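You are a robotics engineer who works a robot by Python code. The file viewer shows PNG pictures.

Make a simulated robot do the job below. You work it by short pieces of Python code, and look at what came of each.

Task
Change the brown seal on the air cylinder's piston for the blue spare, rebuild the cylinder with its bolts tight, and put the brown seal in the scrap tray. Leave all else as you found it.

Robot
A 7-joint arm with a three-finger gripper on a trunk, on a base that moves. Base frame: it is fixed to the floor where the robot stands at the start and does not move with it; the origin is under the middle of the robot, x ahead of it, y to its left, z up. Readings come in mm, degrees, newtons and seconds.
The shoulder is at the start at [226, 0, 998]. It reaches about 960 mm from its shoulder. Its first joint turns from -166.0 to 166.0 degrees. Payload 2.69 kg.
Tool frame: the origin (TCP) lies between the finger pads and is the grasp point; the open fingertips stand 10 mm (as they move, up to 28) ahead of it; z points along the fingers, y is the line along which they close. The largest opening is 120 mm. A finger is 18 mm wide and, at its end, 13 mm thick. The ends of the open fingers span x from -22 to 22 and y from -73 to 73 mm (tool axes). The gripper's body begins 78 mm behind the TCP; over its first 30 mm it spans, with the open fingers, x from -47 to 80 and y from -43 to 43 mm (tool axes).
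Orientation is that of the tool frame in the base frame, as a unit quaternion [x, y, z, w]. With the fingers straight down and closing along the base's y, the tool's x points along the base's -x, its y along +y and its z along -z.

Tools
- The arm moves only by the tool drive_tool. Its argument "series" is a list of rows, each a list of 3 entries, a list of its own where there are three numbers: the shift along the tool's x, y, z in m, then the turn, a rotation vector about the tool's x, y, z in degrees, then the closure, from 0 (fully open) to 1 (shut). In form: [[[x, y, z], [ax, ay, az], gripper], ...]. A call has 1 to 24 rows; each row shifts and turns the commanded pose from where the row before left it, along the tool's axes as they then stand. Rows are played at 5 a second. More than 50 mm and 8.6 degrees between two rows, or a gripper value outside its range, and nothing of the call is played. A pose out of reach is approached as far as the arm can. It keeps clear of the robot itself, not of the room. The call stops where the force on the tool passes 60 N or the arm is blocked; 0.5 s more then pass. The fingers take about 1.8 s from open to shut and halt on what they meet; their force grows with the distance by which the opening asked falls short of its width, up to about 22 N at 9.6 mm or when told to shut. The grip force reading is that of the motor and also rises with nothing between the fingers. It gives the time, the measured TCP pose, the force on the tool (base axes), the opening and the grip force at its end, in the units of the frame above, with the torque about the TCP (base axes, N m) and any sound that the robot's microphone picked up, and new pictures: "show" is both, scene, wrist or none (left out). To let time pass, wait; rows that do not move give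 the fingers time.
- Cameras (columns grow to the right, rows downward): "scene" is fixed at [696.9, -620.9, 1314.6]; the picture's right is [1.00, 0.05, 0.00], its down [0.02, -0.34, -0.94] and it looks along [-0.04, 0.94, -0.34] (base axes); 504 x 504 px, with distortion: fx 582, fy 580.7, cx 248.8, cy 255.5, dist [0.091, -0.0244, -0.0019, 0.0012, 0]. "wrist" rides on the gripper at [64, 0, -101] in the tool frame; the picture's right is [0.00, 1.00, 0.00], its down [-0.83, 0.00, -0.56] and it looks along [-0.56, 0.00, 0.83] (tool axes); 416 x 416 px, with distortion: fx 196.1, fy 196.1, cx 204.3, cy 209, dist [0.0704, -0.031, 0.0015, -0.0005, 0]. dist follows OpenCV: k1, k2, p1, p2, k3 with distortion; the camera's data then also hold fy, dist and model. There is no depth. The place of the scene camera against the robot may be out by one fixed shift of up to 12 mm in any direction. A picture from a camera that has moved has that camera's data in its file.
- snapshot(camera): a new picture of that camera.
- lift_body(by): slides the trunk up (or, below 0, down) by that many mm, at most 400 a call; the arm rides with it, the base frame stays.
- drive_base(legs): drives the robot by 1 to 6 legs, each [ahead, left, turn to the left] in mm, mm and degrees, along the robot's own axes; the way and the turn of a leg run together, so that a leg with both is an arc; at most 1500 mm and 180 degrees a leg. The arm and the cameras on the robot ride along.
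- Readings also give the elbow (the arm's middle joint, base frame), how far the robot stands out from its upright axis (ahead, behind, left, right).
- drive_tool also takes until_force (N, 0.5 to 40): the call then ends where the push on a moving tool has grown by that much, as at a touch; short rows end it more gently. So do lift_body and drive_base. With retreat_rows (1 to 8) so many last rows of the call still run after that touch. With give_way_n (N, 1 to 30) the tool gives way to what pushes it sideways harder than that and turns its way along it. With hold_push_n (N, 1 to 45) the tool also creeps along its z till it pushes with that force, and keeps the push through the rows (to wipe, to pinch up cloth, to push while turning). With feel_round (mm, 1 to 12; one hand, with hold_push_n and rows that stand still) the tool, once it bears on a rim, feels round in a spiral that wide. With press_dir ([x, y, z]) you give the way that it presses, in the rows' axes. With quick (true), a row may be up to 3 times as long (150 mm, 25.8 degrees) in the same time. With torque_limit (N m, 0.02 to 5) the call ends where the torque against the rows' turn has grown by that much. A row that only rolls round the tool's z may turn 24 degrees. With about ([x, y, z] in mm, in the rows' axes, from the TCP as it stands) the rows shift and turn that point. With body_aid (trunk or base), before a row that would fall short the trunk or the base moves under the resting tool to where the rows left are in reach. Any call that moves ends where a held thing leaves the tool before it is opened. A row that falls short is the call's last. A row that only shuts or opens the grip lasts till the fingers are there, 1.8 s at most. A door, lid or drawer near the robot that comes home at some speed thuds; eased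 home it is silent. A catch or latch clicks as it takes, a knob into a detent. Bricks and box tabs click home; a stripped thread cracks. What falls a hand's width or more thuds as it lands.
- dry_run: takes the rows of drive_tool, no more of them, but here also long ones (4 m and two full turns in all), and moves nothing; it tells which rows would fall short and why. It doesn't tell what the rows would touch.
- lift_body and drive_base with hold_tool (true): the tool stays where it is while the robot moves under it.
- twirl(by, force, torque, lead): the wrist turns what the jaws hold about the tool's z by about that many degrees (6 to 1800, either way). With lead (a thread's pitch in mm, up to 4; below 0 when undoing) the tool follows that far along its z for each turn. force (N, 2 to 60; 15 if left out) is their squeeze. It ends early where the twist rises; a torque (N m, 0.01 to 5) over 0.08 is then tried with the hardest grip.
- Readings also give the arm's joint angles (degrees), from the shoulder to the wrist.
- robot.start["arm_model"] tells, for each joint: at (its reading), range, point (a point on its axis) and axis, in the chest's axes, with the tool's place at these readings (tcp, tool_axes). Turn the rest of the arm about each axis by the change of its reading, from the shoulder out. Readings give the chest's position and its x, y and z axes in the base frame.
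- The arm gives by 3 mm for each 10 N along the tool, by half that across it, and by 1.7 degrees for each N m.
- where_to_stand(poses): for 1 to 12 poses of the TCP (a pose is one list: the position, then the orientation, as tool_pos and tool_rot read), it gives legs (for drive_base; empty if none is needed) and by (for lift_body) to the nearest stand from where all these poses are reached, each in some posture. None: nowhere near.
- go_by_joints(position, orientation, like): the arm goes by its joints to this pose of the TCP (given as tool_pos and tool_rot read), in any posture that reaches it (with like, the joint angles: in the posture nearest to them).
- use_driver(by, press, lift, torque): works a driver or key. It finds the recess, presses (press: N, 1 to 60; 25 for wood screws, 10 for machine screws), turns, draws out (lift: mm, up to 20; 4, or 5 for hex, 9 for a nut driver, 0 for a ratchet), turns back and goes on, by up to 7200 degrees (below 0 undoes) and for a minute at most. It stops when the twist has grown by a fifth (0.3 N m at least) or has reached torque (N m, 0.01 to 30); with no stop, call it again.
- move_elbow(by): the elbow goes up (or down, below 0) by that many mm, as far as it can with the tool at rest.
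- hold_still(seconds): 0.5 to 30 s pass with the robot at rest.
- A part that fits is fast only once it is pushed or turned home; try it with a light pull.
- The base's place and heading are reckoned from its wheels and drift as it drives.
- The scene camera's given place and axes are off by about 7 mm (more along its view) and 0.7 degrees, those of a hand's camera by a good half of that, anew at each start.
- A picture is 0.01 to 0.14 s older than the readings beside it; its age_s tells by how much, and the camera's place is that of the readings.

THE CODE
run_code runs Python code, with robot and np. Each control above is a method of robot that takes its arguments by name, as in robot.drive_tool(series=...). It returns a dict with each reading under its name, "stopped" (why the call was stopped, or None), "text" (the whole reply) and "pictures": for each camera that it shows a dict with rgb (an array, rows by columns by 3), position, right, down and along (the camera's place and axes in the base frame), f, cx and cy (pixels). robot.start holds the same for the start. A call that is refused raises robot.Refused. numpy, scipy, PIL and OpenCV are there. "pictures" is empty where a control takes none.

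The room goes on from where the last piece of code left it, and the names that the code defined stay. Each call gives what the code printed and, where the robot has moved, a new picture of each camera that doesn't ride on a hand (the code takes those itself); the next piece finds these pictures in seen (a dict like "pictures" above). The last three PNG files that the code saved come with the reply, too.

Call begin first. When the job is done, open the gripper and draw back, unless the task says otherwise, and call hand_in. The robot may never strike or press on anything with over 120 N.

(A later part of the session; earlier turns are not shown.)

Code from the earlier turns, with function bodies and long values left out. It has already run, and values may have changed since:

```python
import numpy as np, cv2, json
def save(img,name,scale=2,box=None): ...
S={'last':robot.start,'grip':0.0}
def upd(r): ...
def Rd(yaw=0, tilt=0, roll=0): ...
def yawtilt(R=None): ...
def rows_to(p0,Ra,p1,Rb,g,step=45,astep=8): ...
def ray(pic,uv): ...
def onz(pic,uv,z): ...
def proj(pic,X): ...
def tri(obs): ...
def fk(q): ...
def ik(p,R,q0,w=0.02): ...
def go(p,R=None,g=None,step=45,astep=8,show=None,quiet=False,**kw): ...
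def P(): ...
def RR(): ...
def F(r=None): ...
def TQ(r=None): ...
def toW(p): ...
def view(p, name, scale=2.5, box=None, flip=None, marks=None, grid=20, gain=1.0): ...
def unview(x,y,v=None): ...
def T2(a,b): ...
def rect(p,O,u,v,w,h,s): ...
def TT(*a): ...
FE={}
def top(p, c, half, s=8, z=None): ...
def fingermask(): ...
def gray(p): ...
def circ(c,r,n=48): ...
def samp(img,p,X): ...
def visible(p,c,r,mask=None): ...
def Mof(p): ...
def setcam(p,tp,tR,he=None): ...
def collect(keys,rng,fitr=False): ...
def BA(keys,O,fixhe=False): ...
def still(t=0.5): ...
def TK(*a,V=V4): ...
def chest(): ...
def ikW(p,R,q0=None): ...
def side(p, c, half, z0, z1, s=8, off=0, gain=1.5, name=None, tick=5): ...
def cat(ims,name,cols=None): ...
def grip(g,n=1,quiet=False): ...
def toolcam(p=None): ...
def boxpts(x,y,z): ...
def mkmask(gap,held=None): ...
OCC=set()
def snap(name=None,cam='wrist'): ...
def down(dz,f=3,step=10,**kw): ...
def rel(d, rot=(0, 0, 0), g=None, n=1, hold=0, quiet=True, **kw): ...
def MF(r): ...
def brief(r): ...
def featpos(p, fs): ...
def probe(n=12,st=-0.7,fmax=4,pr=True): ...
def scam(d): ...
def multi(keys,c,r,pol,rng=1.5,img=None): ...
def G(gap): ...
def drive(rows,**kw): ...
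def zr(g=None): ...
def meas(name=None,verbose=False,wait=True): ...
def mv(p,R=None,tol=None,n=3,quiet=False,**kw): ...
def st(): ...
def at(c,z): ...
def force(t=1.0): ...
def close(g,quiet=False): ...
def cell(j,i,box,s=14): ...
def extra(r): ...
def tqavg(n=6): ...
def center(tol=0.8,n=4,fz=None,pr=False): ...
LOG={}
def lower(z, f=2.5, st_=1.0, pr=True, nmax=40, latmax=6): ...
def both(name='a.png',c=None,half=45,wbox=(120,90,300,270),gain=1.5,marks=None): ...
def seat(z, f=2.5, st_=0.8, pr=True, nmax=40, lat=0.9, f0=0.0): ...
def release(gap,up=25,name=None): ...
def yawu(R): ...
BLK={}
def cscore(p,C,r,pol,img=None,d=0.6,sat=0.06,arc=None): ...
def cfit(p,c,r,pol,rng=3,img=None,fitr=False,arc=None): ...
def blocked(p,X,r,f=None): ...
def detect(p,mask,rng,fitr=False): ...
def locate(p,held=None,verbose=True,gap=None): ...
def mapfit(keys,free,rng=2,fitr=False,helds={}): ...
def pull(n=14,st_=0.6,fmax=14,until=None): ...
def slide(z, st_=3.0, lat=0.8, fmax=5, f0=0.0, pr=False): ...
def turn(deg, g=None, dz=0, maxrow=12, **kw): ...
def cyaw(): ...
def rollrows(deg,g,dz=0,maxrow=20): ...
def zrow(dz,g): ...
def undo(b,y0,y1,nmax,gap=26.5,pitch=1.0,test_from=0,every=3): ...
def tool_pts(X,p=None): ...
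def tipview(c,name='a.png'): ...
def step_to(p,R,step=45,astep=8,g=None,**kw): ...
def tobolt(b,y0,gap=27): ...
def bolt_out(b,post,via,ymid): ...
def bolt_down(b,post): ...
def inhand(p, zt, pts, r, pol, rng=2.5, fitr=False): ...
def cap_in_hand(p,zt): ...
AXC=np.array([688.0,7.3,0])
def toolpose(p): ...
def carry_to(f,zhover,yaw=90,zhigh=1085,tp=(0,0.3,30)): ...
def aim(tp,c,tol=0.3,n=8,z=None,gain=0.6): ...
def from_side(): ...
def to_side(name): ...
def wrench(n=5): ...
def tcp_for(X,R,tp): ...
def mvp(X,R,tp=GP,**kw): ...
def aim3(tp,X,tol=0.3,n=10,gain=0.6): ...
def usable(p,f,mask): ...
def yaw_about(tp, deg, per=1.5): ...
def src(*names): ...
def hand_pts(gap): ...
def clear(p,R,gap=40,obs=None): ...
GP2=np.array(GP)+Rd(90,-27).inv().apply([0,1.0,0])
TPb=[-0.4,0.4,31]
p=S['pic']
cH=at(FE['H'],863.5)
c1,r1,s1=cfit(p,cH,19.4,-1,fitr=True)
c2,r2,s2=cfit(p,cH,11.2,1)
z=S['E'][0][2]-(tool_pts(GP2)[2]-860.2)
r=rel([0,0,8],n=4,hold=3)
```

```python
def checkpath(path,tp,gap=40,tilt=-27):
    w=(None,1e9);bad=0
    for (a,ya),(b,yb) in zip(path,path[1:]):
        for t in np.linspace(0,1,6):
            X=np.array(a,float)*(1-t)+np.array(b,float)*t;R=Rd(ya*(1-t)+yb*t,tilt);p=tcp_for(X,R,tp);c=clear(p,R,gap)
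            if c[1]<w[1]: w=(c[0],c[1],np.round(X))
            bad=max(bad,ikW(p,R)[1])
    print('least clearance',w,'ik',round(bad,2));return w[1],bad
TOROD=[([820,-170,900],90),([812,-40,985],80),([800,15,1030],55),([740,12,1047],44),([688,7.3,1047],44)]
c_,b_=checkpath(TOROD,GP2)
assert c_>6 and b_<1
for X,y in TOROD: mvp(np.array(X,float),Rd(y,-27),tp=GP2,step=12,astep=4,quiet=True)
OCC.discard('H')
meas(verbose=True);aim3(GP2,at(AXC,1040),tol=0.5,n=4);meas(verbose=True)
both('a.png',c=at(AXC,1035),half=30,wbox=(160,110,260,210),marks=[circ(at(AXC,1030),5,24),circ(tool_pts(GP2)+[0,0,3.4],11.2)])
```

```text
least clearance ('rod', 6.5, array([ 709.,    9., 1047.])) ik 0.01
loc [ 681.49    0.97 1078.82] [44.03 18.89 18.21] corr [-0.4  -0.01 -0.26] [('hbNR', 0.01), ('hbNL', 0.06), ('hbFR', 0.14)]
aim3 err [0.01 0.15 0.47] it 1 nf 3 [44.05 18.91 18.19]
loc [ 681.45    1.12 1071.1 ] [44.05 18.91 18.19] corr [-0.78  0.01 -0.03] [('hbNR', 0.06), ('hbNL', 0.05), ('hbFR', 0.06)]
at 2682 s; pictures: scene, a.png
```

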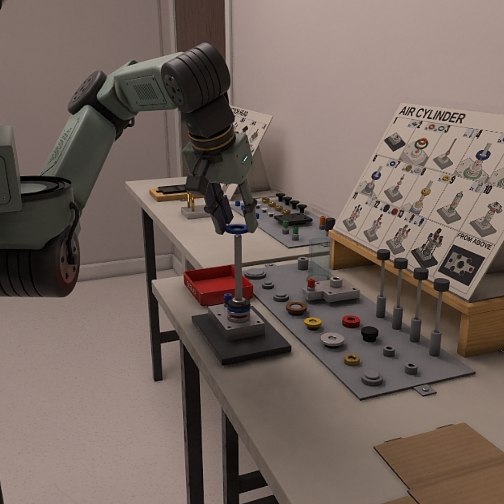

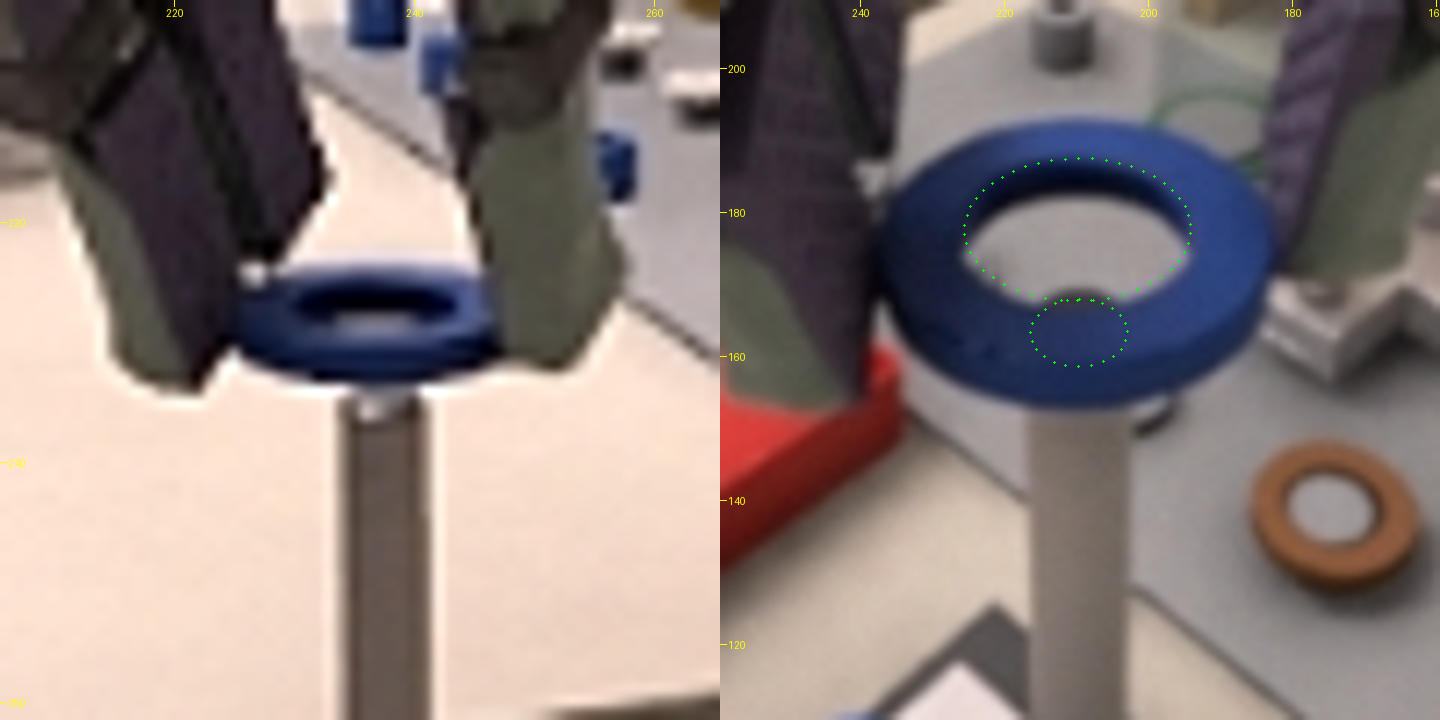

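```python
for z,y in ((1015,44),(985,50),(955,60),(932,64)):
    mvp(at(AXC,z),Rd(y,-27),tp=GP2,step=6,astep=2,until_force=2,quiet=True);print(tool_pts(GP2),MF(S['last']),S['pic']['nf'])
aim3(GP2,at(AXC,926),tol=0.4,n=5);meas(verbose=True);st()
q=snap(None,'scene');u,v=proj(q,at(AXC,1030))
view(q,'b.png',10,(u-45,v-40,u+35,v+40),gain=1.8)
both('a.png',c=at(AXC,918),half=25,wbox=(160,110,260,210),marks=[circ(at(AXC,917.5),10.5,24),circ(tool_pts(GP2)+[0,0,3.4],11.2)])
```

```text
[ 687.55    7.17 1013.98] [ 0.12 -0.3   0.04] 3
[688.39   7.14 986.5 ] [-0.08 -0.14  0.18] 3
[688.81   7.92 954.39] [ 0.03 -0.69  0.45] 3
[687.66   6.46 930.8 ] [0.12 0.62 0.02] 3
aim3 err [0.2  0.75 0.03] it 4 nf 3 [64.06 11.41 23.95]
loc [684.17  -0.2  956.6 ] [64.06 11.42 23.95] corr [ 0.04 -0.44  0.23] [('hbNR', 0.17), ('hbNL', 0.1), ('hbFR', 0.38)]
t 2695.8 E [684.17  -0.2  956.6 ] [64.06 11.42 23.95] F [0.3 0.3 0.3] T [-0.01 -0.01  0.01] gap 38.8 gf 14.8 elb [ 558.  253. 1214.] j7 34.0 j6 101.6
at 2696 s; pictures: scene, b.png, a.png
```

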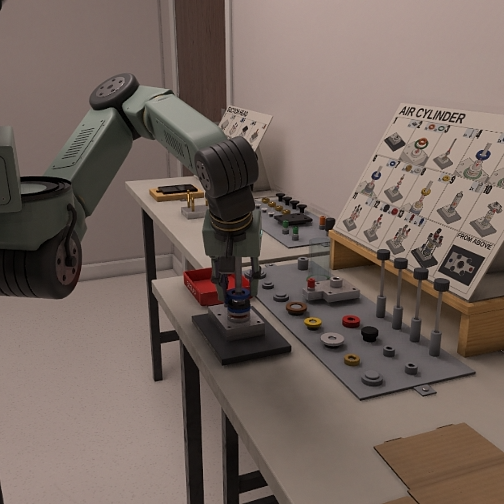

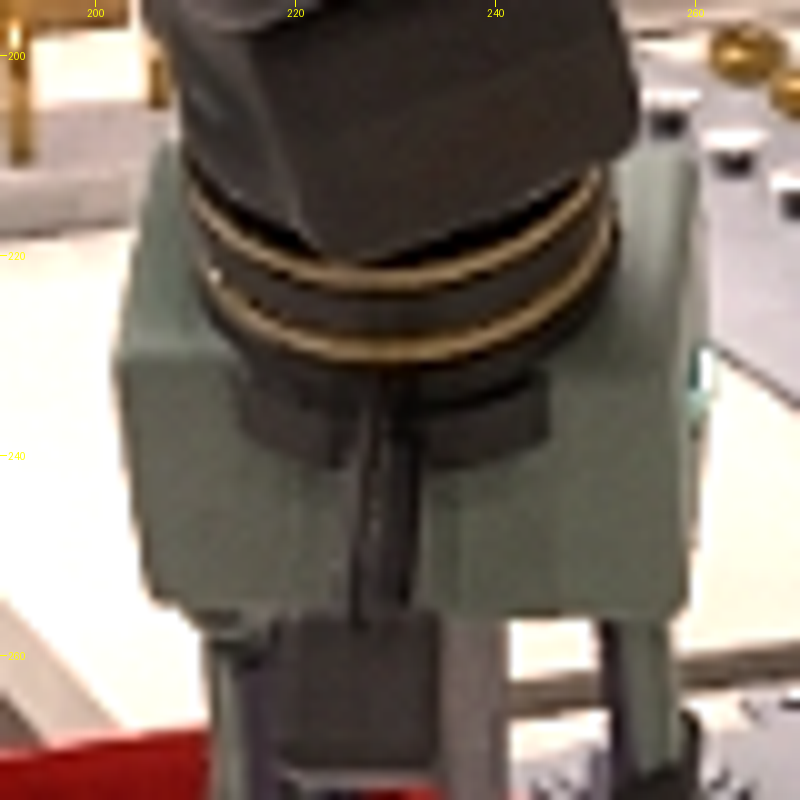

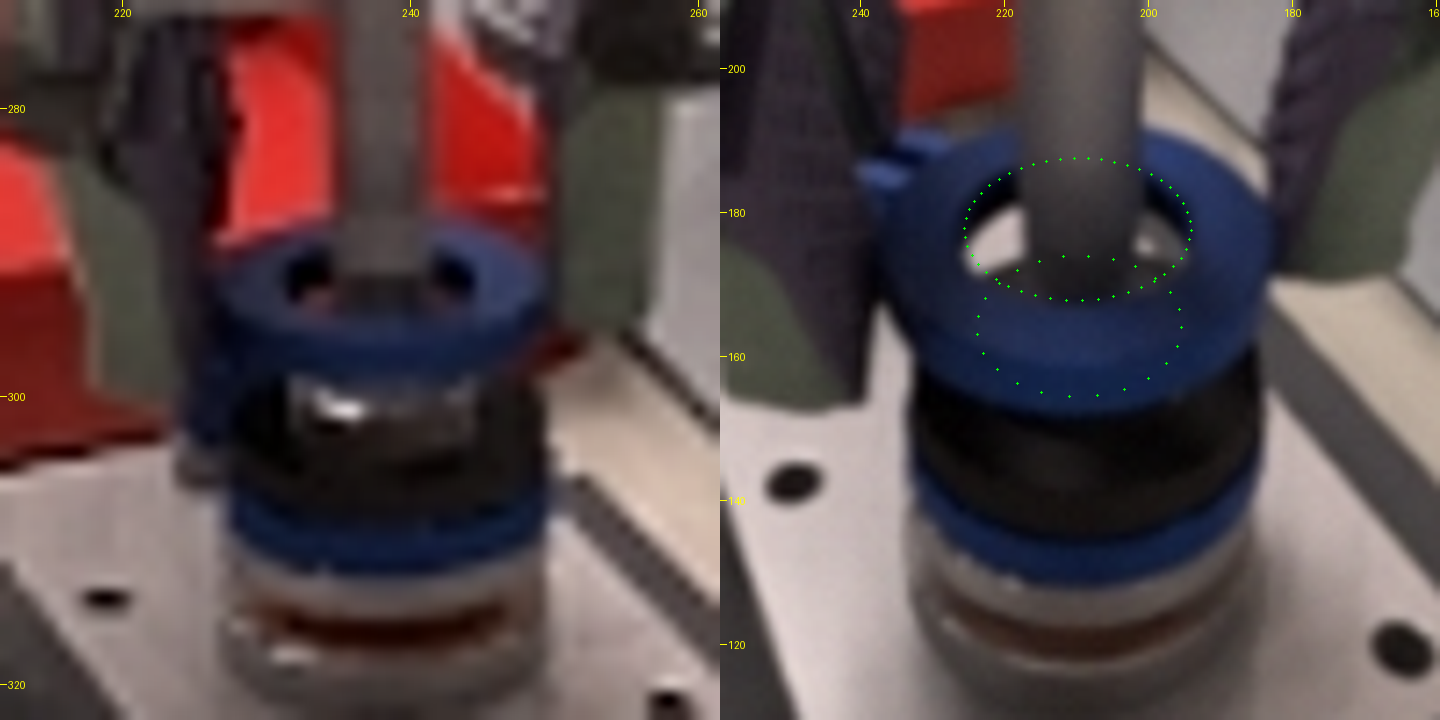

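```python
rel([-0.1,-0.4,0]);S['E']=(S['E'][0]+[-0.1,-0.4,0],S['E'][1])
f=seat(942,f=1.5,st_=0.9,f0=0.0)
print(tool_pts(GP2))
both('a.png',c=at(AXC,912),half=25,wbox=(160,110,260,210),marks=[circ(at(AXC,917.5),10.5,24)])
```

```text
cmd [684.07  -0.6  955.7 ] z 955.6 F [ 0.12 -0.08 -0.39] 
   cmd [684.07  -0.6  954.8 ] z 954.8 F [-0.02  0.17 -0.08] 
   cmd [684.07  -0.6  953.9 ] z 953.4 F [ 0.16 -0.03 -0.2 ] 
   cmd [684.07  -0.6  953.  ] z 952.6 F [-0.01 -0.17 -0.24] 
   cmd [684.07  -0.6  952.1 ] z 953.2 F [-0.27 -0.23 -0.29] 
   cmd [684.07  -0.6  951.2 ] z 950.7 F [ 0.17 -0.03 -0.12] 
   cmd [684.07  -0.6  950.3 ] z 951.0 F [-0.11 -0.15  0.03] 
   cmd [684.07  -0.6  949.4 ] z 949.6 F [ 0.2  -0.22 -0.56] 
   cmd [684.07  -0.6  948.5 ] z 949.7 F [0.04 0.37 0.62] 
   cmd [684.07  -0.6  947.6 ] z 949.5 F [0.4  0.6  2.89] 
   cmd [684.07  -0.6  947.6 ] z 949.4 F [0.55 0.88 2.3 ] 
   cmd [684.16  -0.46 947.6 ] z 949.4 F [0.87 0.23 2.59] 
t 2708.3 E [684.    -0.61 948.58] [64.03 11.47 23.98] F [0.8 0.3 2.6] T [ 0.06 -0.05 -0.01] gap 38.8 gf 14.4 elb [ 561.  256. 1214.] j7 33.2 j6 100.8
[688.06   7.68 917.99]
at 2708 s; pictures: scene, a.png
```

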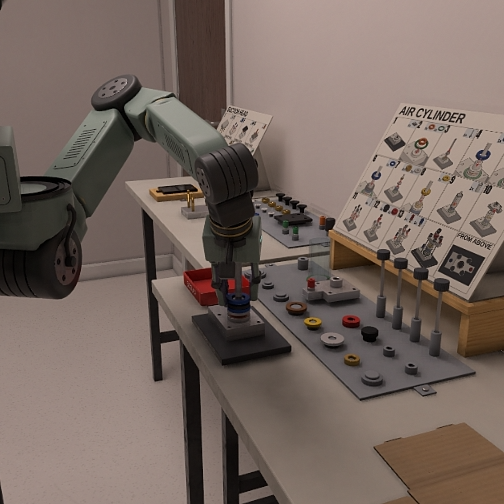

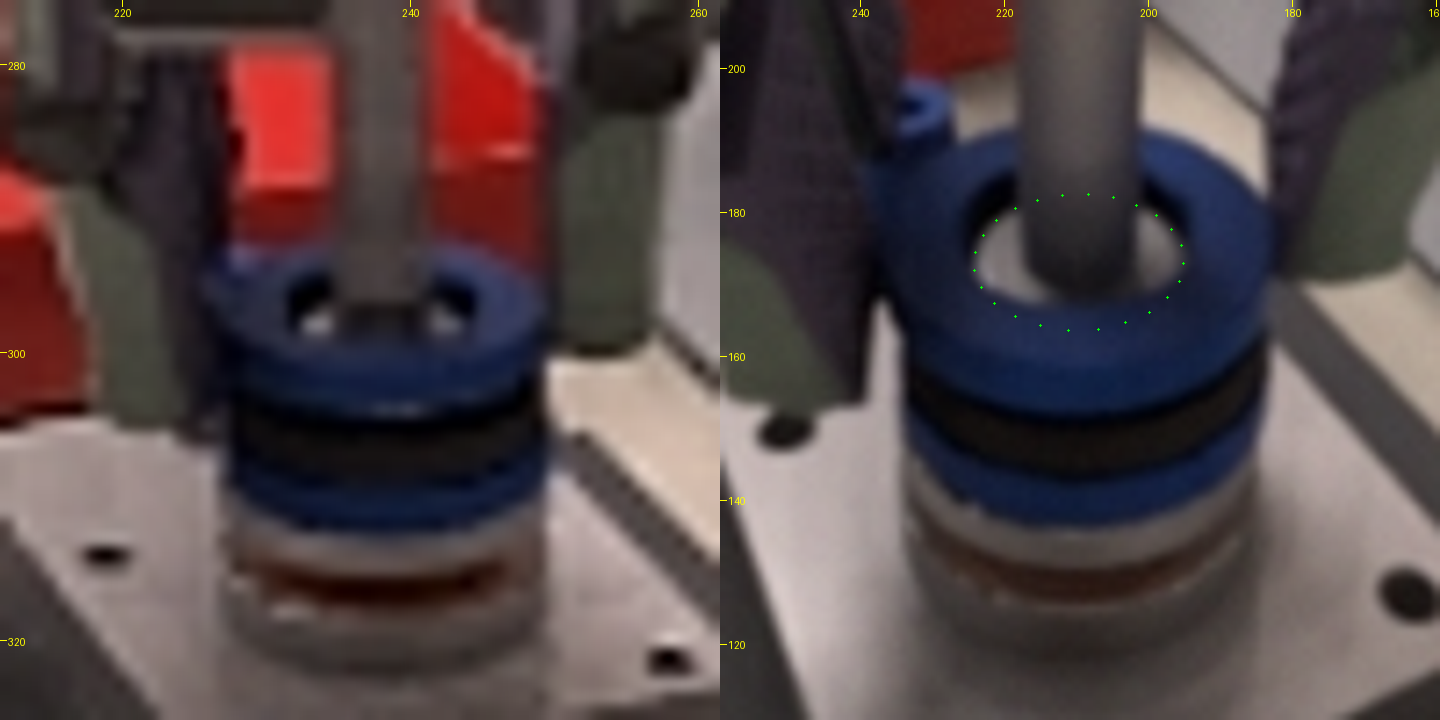

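```python
for i in range(4):
    d=np.array([0.22,0.25,0]);r=rel(d,hold=3);S['E']=(S['E'][0]+d,S['E'][1]);f=MF(r);print(P(),f,TQ(),extra(r))
    if f[2]<1: break
meas()
f=seat(942,f=1.8,st_=0.7,f0=0.0,lat=0.7)
print(tool_pts(GP2))
both('a.png',c=at(AXC,912),half=25,wbox=(160,110,260,210),marks=[circ(at(AXC,917.5),10.5,24)])
```

```text
[683.99   1.57 949.3 ] [ 0.67 -0.09  2.16] [ 0.04 -0.06 -0.04] []
[683.31   2.29 948.6 ] [-0.06 -0.28  0.11] [-0.02  0.03  0.01] []
   cmd [683.97  -0.66 947.11] z 948.7 F [ 0.21 -0.12 -0.05] 
   cmd [683.97  -0.66 946.41] z 946.6 F [-0.16 -0.32 -0.23] 
   cmd [683.97  -0.66 945.71] z 946.6 F [-0.25  0.05 -0.12] 
   cmd [683.97  -0.66 945.01] z 945.3 F [-0.06  0.3   0.03] 
   cmd [683.97  -0.66 944.31] z 945.3 F [0.11 0.43 0.13] 
   cmd [683.97  -0.66 943.61] z 945.3 F [ 0.23 -0.09  0.15] 
   cmd [683.97  -0.66 942.91] z 945.1 F [0.24 0.23 2.5 ] 
   cmd [683.97  -0.66 942.91] z 945.1 F [-0.09 -0.09  2.71] 
t 2719.2 E [684.28   0.13 944.46] [64.09 11.46 24.04] F [0.3 0.4 2.8] T [ 0.01 -0.03  0.03] gap 38.8 gf 14.7 elb [ 561.  254. 1211.] j7 33.0 j6 100.5
[688.34   8.45 913.88]
at 2719 s; pictures: scene, a.png
```

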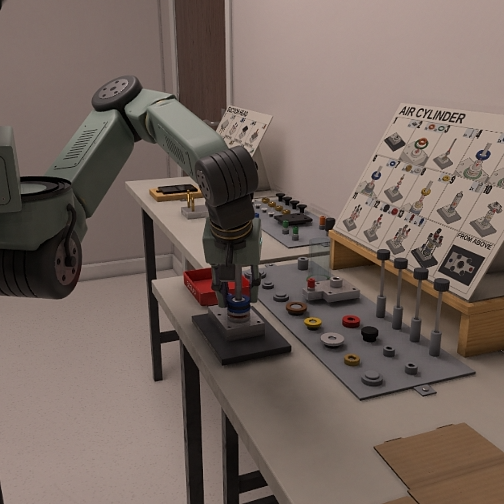

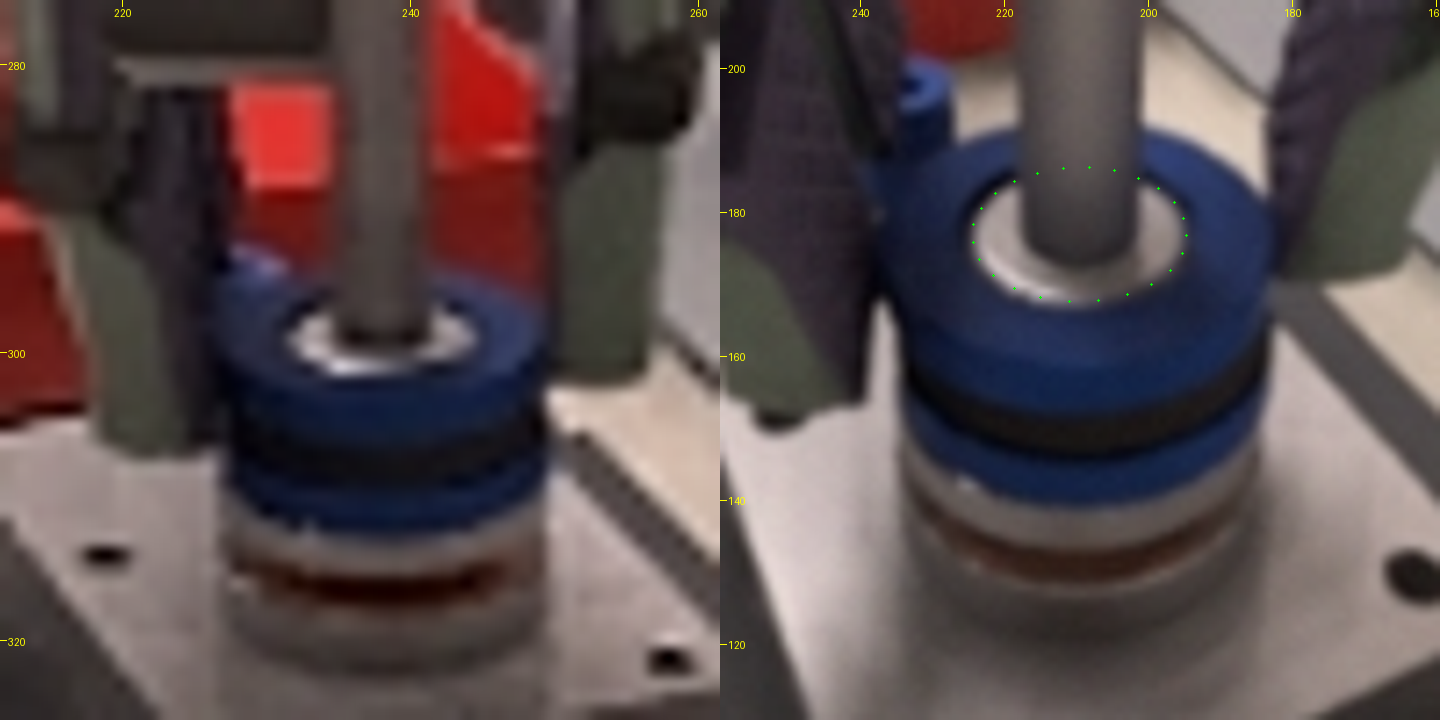

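```python
for i in range(2):
    r=rel([0,0,-0.5],hold=3);print(P(),MF(r),extra(r))
rel([0,0,1.0],hold=2)
LOG['blue']=dict()
print(release(48,10,'blue')[0])
d=np.array([np.cos(np.radians(64)),np.sin(np.radians(64)),0])
mv(S['E'][0]-d*45+[0,0,3],step=8,until_force=3,quiet=True)
both('a.png',c=at(AXC,912),half=25,wbox=(160,130,260,230))
print(S['E'][0],S['last']['joint angles'])
```

```text
[684.77   2.65 945.1 ] [ 0.18 -0.02  2.82] []
[684.73   2.56 945.  ] [0.06 0.61 5.32] []
[684.19  -0.05 944.5 ]
[664.68 -42.14 958.23] [-50.2, 117.9, 71.3, 140.5, 69.4, 104.1, 24.6]
at 2730 s; pictures: scene, a.png
```

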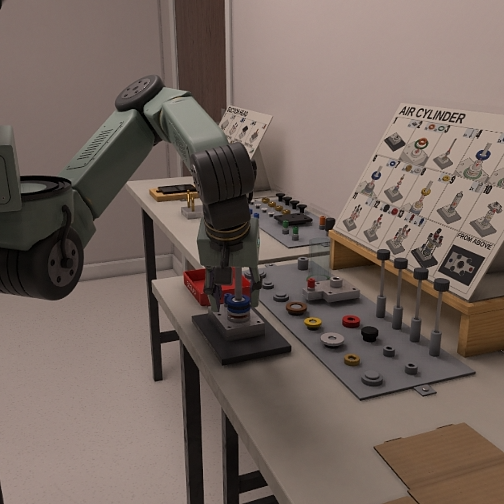

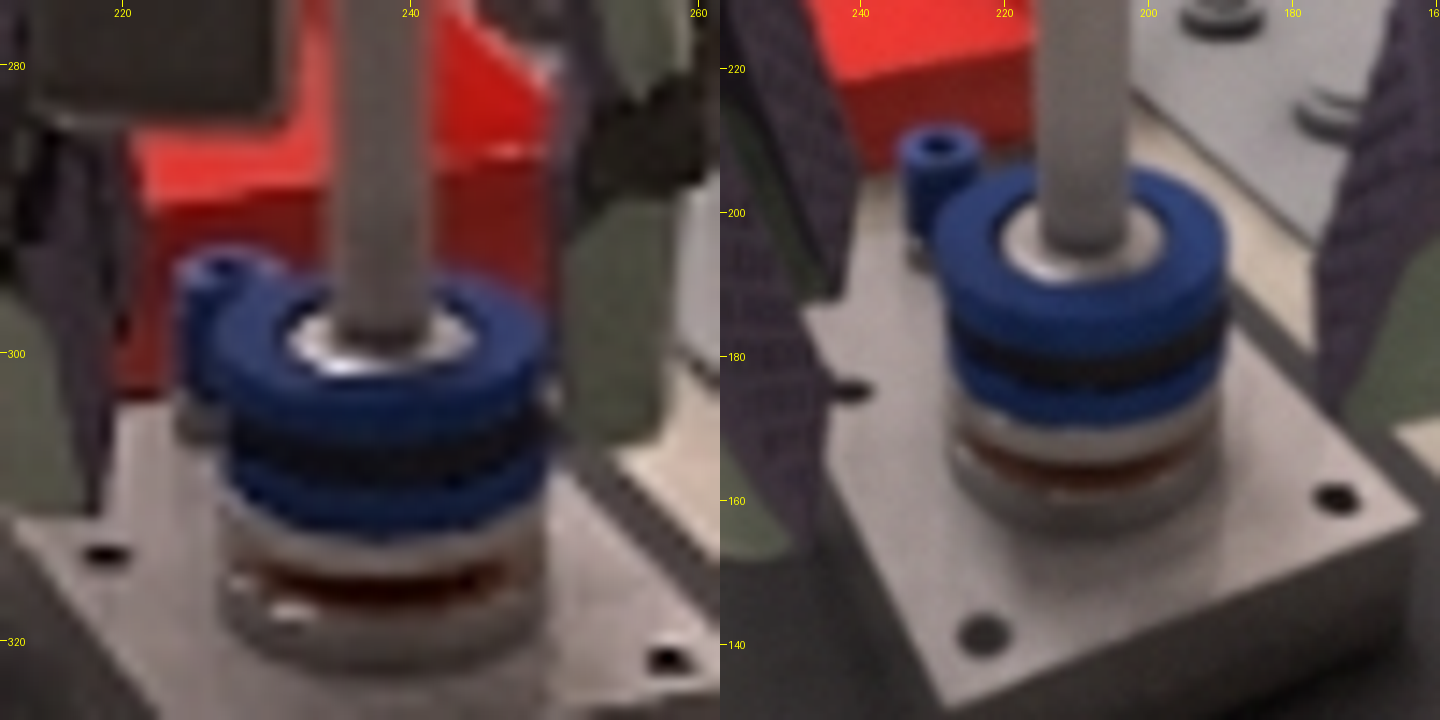

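```python
X0=tool_pts(GP2);print(X0)
OUT=[(X0,64),([668,-70,935],64),([720,-95,935],75),([815,-85,905],90),(at(FE['F'],885),90)]
c_,b_=checkpath(OUT,GP2,48)
assert c_>5 and b_<1
for X,y in OUT[1:]: mvp(np.array(X,float),Rd(y,-27),tp=GP2,step=14,astep=4,quiet=True)
BLK['stack']=(at(AXC,0),19.5,882,918)
mvp(at(FE['F'],872),Rd(90,-27),tp=GP2,step=4,until_force=2,quiet=True);meas(verbose=True)
p=S['pic'];cF=at(FE['F'],864.4)
c1,r1,s1=cfit(p,cF,19,1,fitr=True);c2,r2,s2=cfit(p,cF,6.5,-1,fitr=True);print(c1,r1,s1,c2,r2,s2,tool_pts(GP2))
both('a.png',c=at(FE['F'],865),half=25,wbox=(160,120,260,220),marks=[circ(cF,19),circ(cF,6.5,20),circ(tool_pts(GP2),1,4)])
```

```text
[668.68 -33.82 927.64]
least clearance ('rod', 24.5, array([669., -34., 928.])) ik 0.01
loc [820.22 -91.52 902.09] [89.69 -0.1  26.94] corr [ 0.52 -1.14 -0.06] [('N', 0.04)]
[820.02 -82.59 864.4 ] 19.15 0.6456455507799967 [820.07 -82.89 864.4 ] 6.3 0.7996383699585836 [820.13 -82.26 871.5 ]
at 2739 s; pictures: scene, a.png
```

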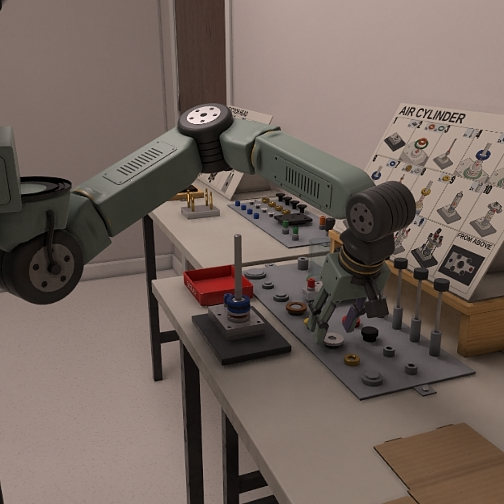

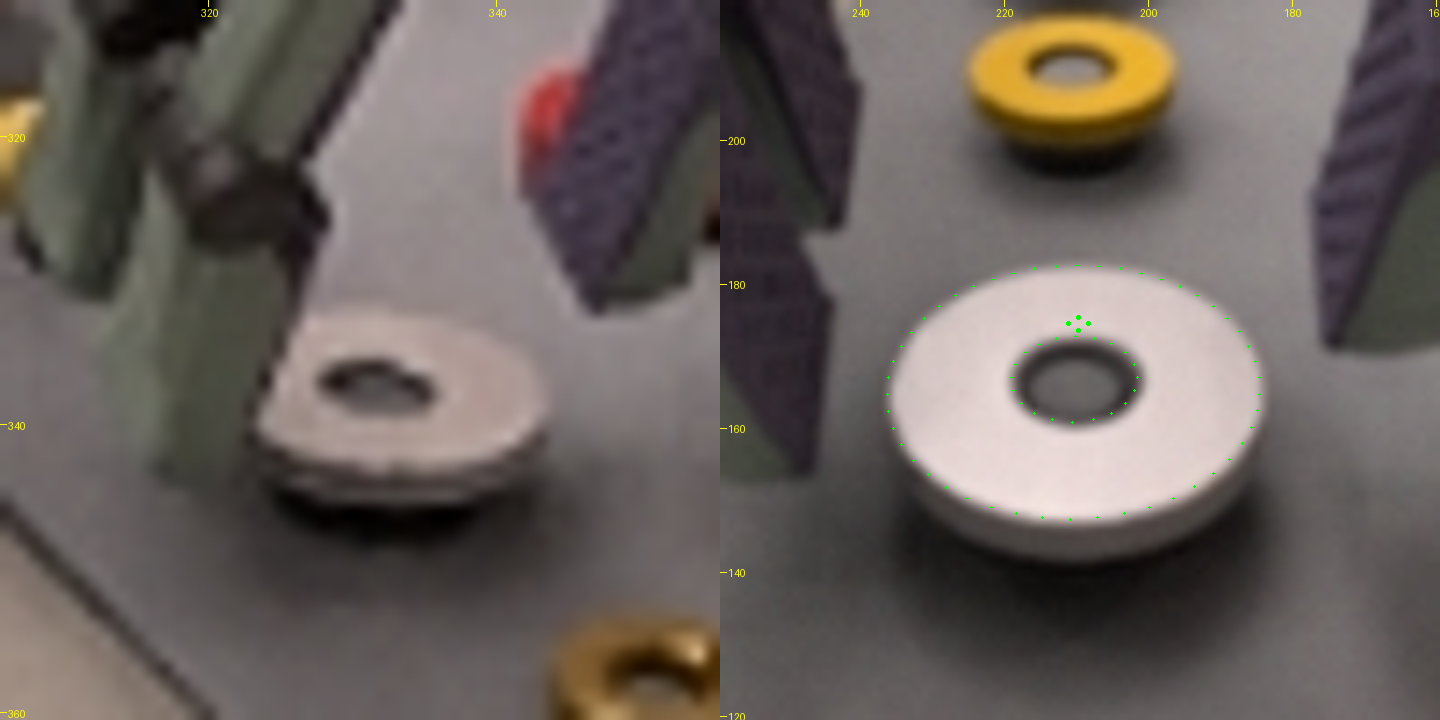

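```python
d=at([820.0,-82.6],0)-at(tool_pts(GP2),0);rel(d);S['E']=(S['E'][0]+d,S['E'][1])
z=S['E'][0][2]-(tool_pts(GP2)[2]-860.5)
lower(z,f=0.9,st_=2,pr=False,latmax=1.5);print(tool_pts(GP2))
r=close(G(35));r=close(G(30.5));print(MF(r))
S['held']=(21,22,45);meas();print(tool_pts(GP2))
r=rel([0,0,2],hold=3);print(MF(r),r['finger_gap'])
r=rel([0,0,8],n=4,hold=3);print(MF(r),r['finger_gap'],extra(r))
meas();st();p=S['pic']
c=tool_pts(GP2)+[0,0,3.6]
c1,r1,s1=cfit(p,c,19.1,1,fitr=True);c2,r2,s2=cfit(p,c,6.4,-1,fitr=True);print(c1-c,r1,s1,c2-c,r2,s2)
both('a.png',c=at(FE['F'],865),half=25,wbox=(160,120,260,220),marks=[circ(c,19),circ(c,6.4,20)])
```

```text
t 2745.0 E [819.15 -92.77 891.2 ] [89.72 -0.07 26.85] F [ 0.4 -0.2  0. ] T [ 0.04 -0.01 -0.03] gap 47.9 gf 0.0 elb [ 687.  133. 1169.] j7 17.4 j6 103.2
[819.07 -83.57 860.6 ]
t 2746.5 P [819.7 -90.4 891.6] ypr [89.7 -0.1 26.9] F [0.2 0.2 0. ] T [ 0.04  0.   -0.02] gap 37.5 gf 4.8 elb [ 687.  133. 1169.] j [-28, 112, 97, 106, 78, 103, 17]  
t 2748.2 P [819.7 -90.3 891.6] ypr [89.7 -0.1 26.9] F [0.3 0.2 0.2] T [-0.01  0.01  0.  ] gap 37.5 gf 12.6 elb [ 687.  133. 1169.] j [-28, 112, 97, 106, 78, 103, 17]  
[0.25 0.15 0.2 ]
[819.08 -83.64 860.62]
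[-0.09 -0.13  0.2 ] 37.5
[ 0.5  -0.   -0.08] 37.5 []
t 2751.6 E [819.49 -92.66 901.21] [89.69 -0.09 26.86] F [ 0.   0.3 -0.3] T [ 0.01 -0.04  0.01] gap 37.5 gf 12.7 elb [ 681.  132. 1174.] j7 17.9 j6 103.9
[-0.2   1.25  0.  ] 19.35 0.6739114061989918 [-0.3  0.9  0. ] 6.45 0.693862014572987
at 2752 s; pictures: scene, a.png
```

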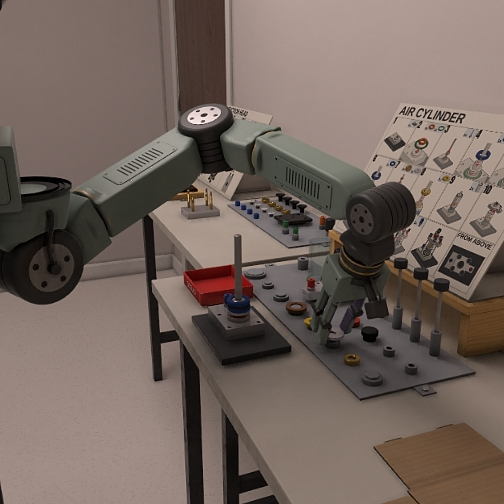

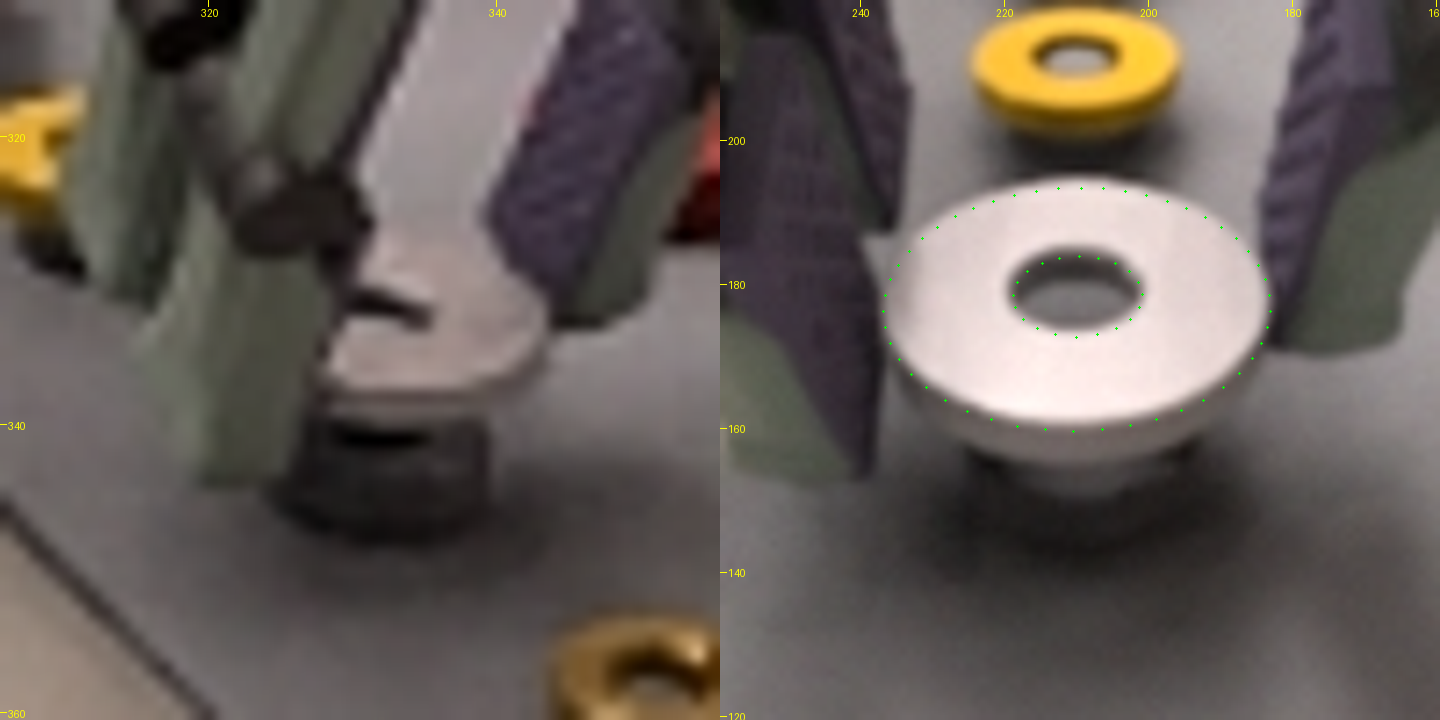

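```python
GP3=np.array(GP2)+Rd(90,-27).inv().apply([-0.25,1.05,0]);print(GP3)
OCC.discard('F');BLK.pop('plate',None)
PT=[([820,-80,900],90),([812,-40,985],80),([800,15,1030],55),([740,12,1047],44),([688,7.3,1047],44)]
for X,y in PT: mvp(np.array(X,float),Rd(y,-27),tp=GP3,step=12,astep=4,quiet=True)
meas(verbose=True);aim3(GP3,at([688.1,7.2],1036.5),tol=0.35,n=6);meas(verbose=True)
both('a.png',c=at(AXC,1035),half=30,wbox=(160,110,260,210),marks=[circ(at(AXC,1020),6,24),circ(at(AXC,1000),6,24),circ(tool_pts(GP3)+[0,0,3.6],6.4)])
```

```text
[ 4.67  0.25 31.93]
loc [ 680.9     0.01 1078.02] [43.81 19.24 18.11] corr [ 0.72 -0.02  0.21] [('F', 0.1), ('hbNR', 0.06), ('hbNL', 0.23), ('hbFR', 0.2)]
aim3 err [-0.15 -0.27  0.21] it 5 nf 4 [43.79 19.18 18.12]
loc [ 680.78    0.18 1067.32] [43.84 19.13 18.07] corr [ 0.57 -0.67 -0.11] [('F', 0.14), ('hbNR', 0.16), ('hbNL', 0.09), ('hbFR', 0.09)]
at 2768 s; pictures: scene, a.png
```

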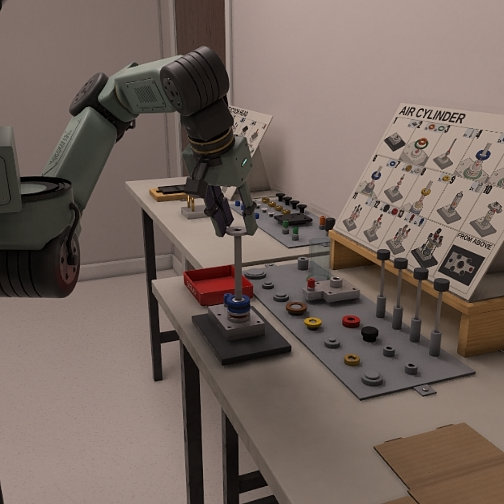

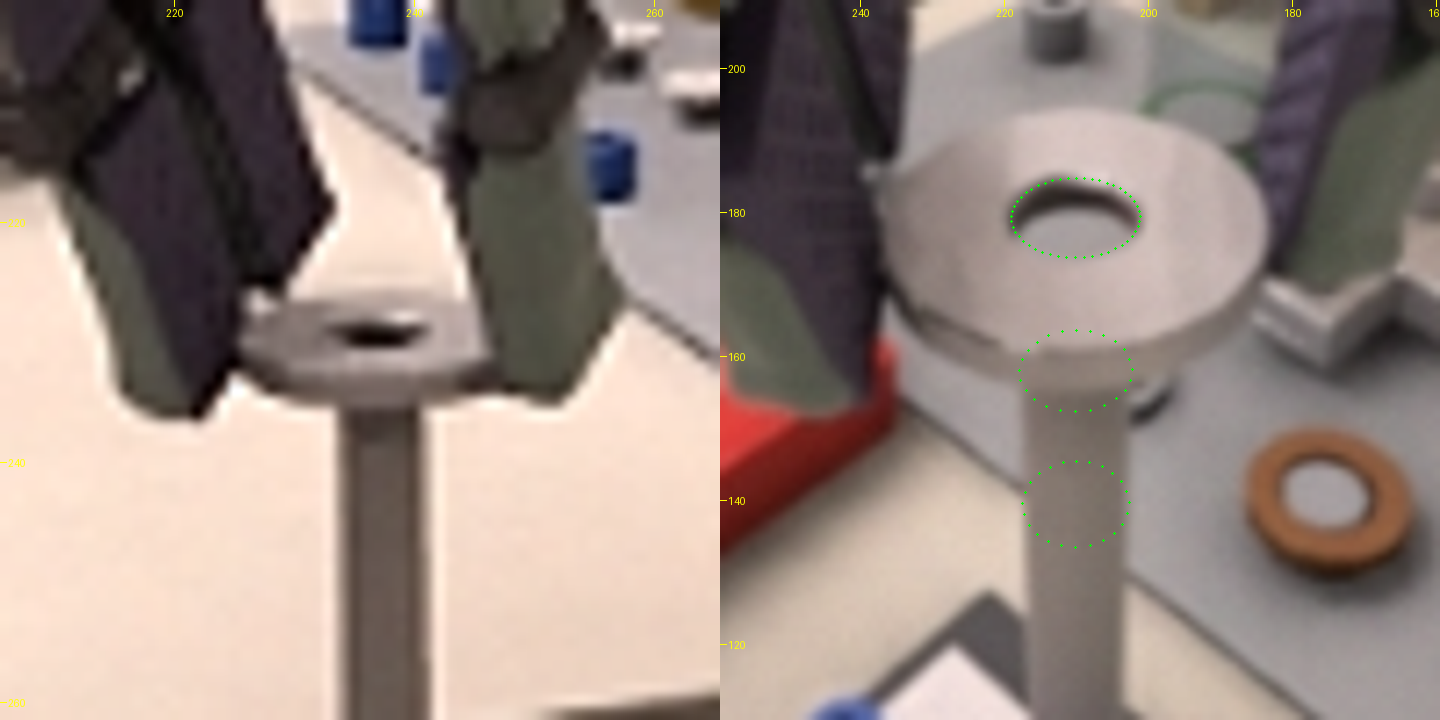

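```python
f=seat(1052,f=1.5,st_=1.0,f0=-0.1,lat=0.7)
print(tool_pts(GP3))
both('a.png',c=at(AXC,1025),half=30,wbox=(160,110,260,210))
```

```text
cmd [ 680.78    0.18 1066.32] z 1065.4 F [-0.32  0.05 -0.52] 
   cmd [ 680.78    0.18 1065.32] z 1065.8 F [ 0.26 -0.22 -0.6 ] 
   cmd [ 680.78    0.18 1064.32] z 1063.5 F [ 0.02  0.23 -0.08] 
   cmd [ 680.78    0.18 1063.32] z 1063.0 F [-0.27  0.03 -0.27] 
   cmd [ 680.78    0.18 1062.32] z 1061.2 F [0.16 0.04 0.21] 
   cmd [ 680.78    0.18 1061.32] z 1061.3 F [ 0.12 -0.19  0.35] 
   cmd [ 680.78    0.18 1060.32] z 1061.1 F [ 0.18 -0.15 -0.11] 
   cmd [ 680.78    0.18 1059.32] z 1058.9 F [-0.21  0.22 -0.25] 
   cmd [ 680.78    0.18 1058.32] z 1058.9 F [-0.2  -0.1  -0.55] 
   cmd [ 680.78    0.18 1057.32] z 1056.4 F [-0.02 -0.34  0.06] 
   cmd [ 680.78    0.18 1056.32] z 1056.4 F [ 0.21  0.17 -0.09] 
   cmd [ 680.78    0.18 1055.32] z 1053.9 F [ 0.27  0.38 -0.25] 
   cmd [ 680.78    0.18 1054.32] z 1053.4 F [ 0.03  0.43 -0.47] 
   cmd [ 680.78    0.18 1053.32] z 1053.7 F [-0.26  0.19 -0.38] 
   cmd [ 680.78    0.18 1052.32] z 1052.1 F [-0.19 -0.11 -0.21] 
   cmd [ 680.78    0.18 1052.  ] z 1052.1 F [0.09 0.1  0.02] 
t 2783.4 E [ 680.26    0.06 1051.39] [43.79 19.15 18.05] F [-0.1  0.  -0. ] T [ 0.02  0.   -0.02] gap 37.5 gf 13.2 elb [ 527.  277. 1213.] j7 59.1 j6 108.8
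[ 687.56    7.25 1020.79]
at 2783 s; pictures: scene, a.png
```

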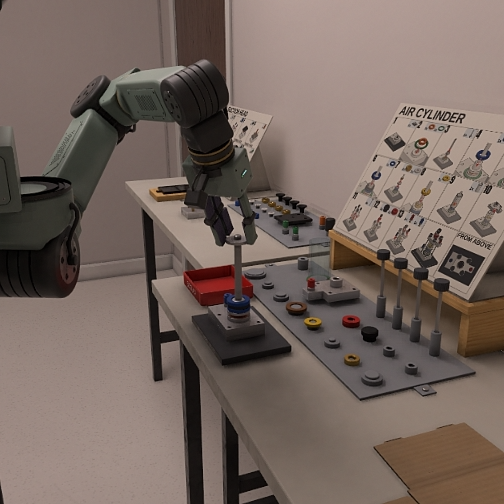

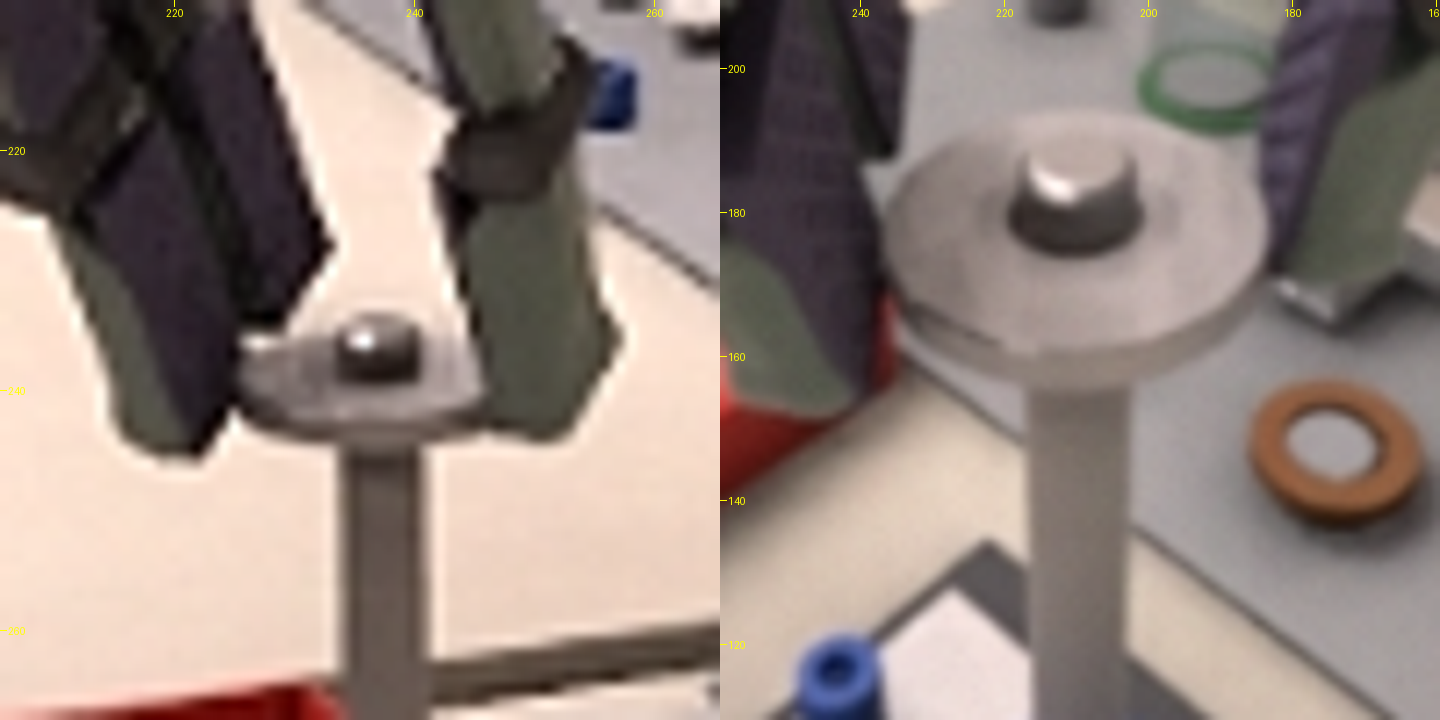

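```python
ok=slide(1020,st_=3,fmax=2.5)
assert ok
yaw_about(GP3,9);ok=slide(990,st_=3,fmax=2.5)
assert ok
yaw_about(GP3,10);ok=slide(958,st_=3,fmax=2.5)
assert ok
f=seat(946,f=2.0,st_=0.8,f0=0.0,lat=0.8)
print(tool_pts(GP3))
both('a.png',c=at(AXC,915),half=25,wbox=(160,110,260,210))
```

```text
worst [ 0.39 -0.44 -0.71] t 2793.8 E [ 680.01   -0.32 1019.05] [43.82 19.19 18.1 ] F [-0.   0.  -0.2] T [ 0.01 -0.01  0.  ] gap 37.5 gf 13.4 elb [ 533.  282. 1203.] j7 56.7 j6 106.1
worst [ 0.32 -0.43 -0.44] t 2808.0 E [681.67  -2.38 991.07] [52.83 16.06 21.04] F [ 0.2  0.7 -0. ] T [ 0.02 -0.02  0.02] gap 37.5 gf 13.0 elb [ 543.  266. 1213.] j7 46.1 j6 103.6
worst [-0.43  0.6  -0.5 ] t 2823.8 E [683.58  -3.45 957.25] [62.76 12.19 23.67] F [-0.6  0.2  0.3] T [0.03 0.01 0.  ] gap 37.5 gf 12.0 elb [ 564.  255. 1210.] j7 34.1 j6 102.6
   cmd [683.58  -3.45 956.45] z 956.9 F [ 0.26  0.53 -0.41] 
   cmd [683.58  -3.45 955.65] z 955.2 F [-0.39  0.28  0.13] 
   cmd [683.58  -3.45 954.85] z 955.2 F [-0.64  0.48 -0.62] 
   cmd [683.46  -3.36 954.05] z 954.7 F [-0.1  0.1 -0.3] 
   cmd [683.46  -3.36 953.25] z 954.8 F [-0.32  0.11 -0.15] 
   cmd [683.46  -3.36 952.45] z 955.0 F [0.3  0.56 0.04] 
   cmd [683.46  -3.36 951.65] z 953.4 F [ 0.23 -0.24 -0.38] 
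   cmd [683.46  -3.36 950.85] z 950.7 F [ 0.21  1.19 -0.31] 
   cmd [683.5   -3.16 950.05] z 950.3 F [-0.06  0.86  0.4 ] 
   cmd [683.49  -3.01 949.25] z 950.4 F [-0.07  0.96  0.94] 
   cmd [683.47  -2.85 948.45] z 950.3 F [0.15 1.19 2.57] 
   cmd [683.5   -2.65 948.45] z 950.3 F [0.04 0.91 3.02] 
   cmd [683.51  -2.5  948.45] z 950.3 F [0.28 0.91 2.35] 
   cmd [683.55  -2.35 948.45] z 950.3 F [0.3  1.08 2.88] 
   cmd [683.6   -2.17 948.45] z 950.3 F [-0.31 -1.29  3.  ] 
   cmd [683.55  -2.38 948.45] z 950.2 F [0.12 0.42 2.94] 
   cmd [683.55  -2.38 948.45] z 950.2 F [0.1  0.14 2.8 ] 
t 2840.5 E [683.09  -2.82 950.02] [62.62 12.31 23.69] F [-0.2  0.3  3. ] T [ 0.01 -0.02 -0.01] gap 37.5 gf 13.1 elb [ 565.  257. 1207.] j7 33.6 j6 102.0
[687.77   6.43 919.45]
at 2841 s; pictures: scene, a.png
```

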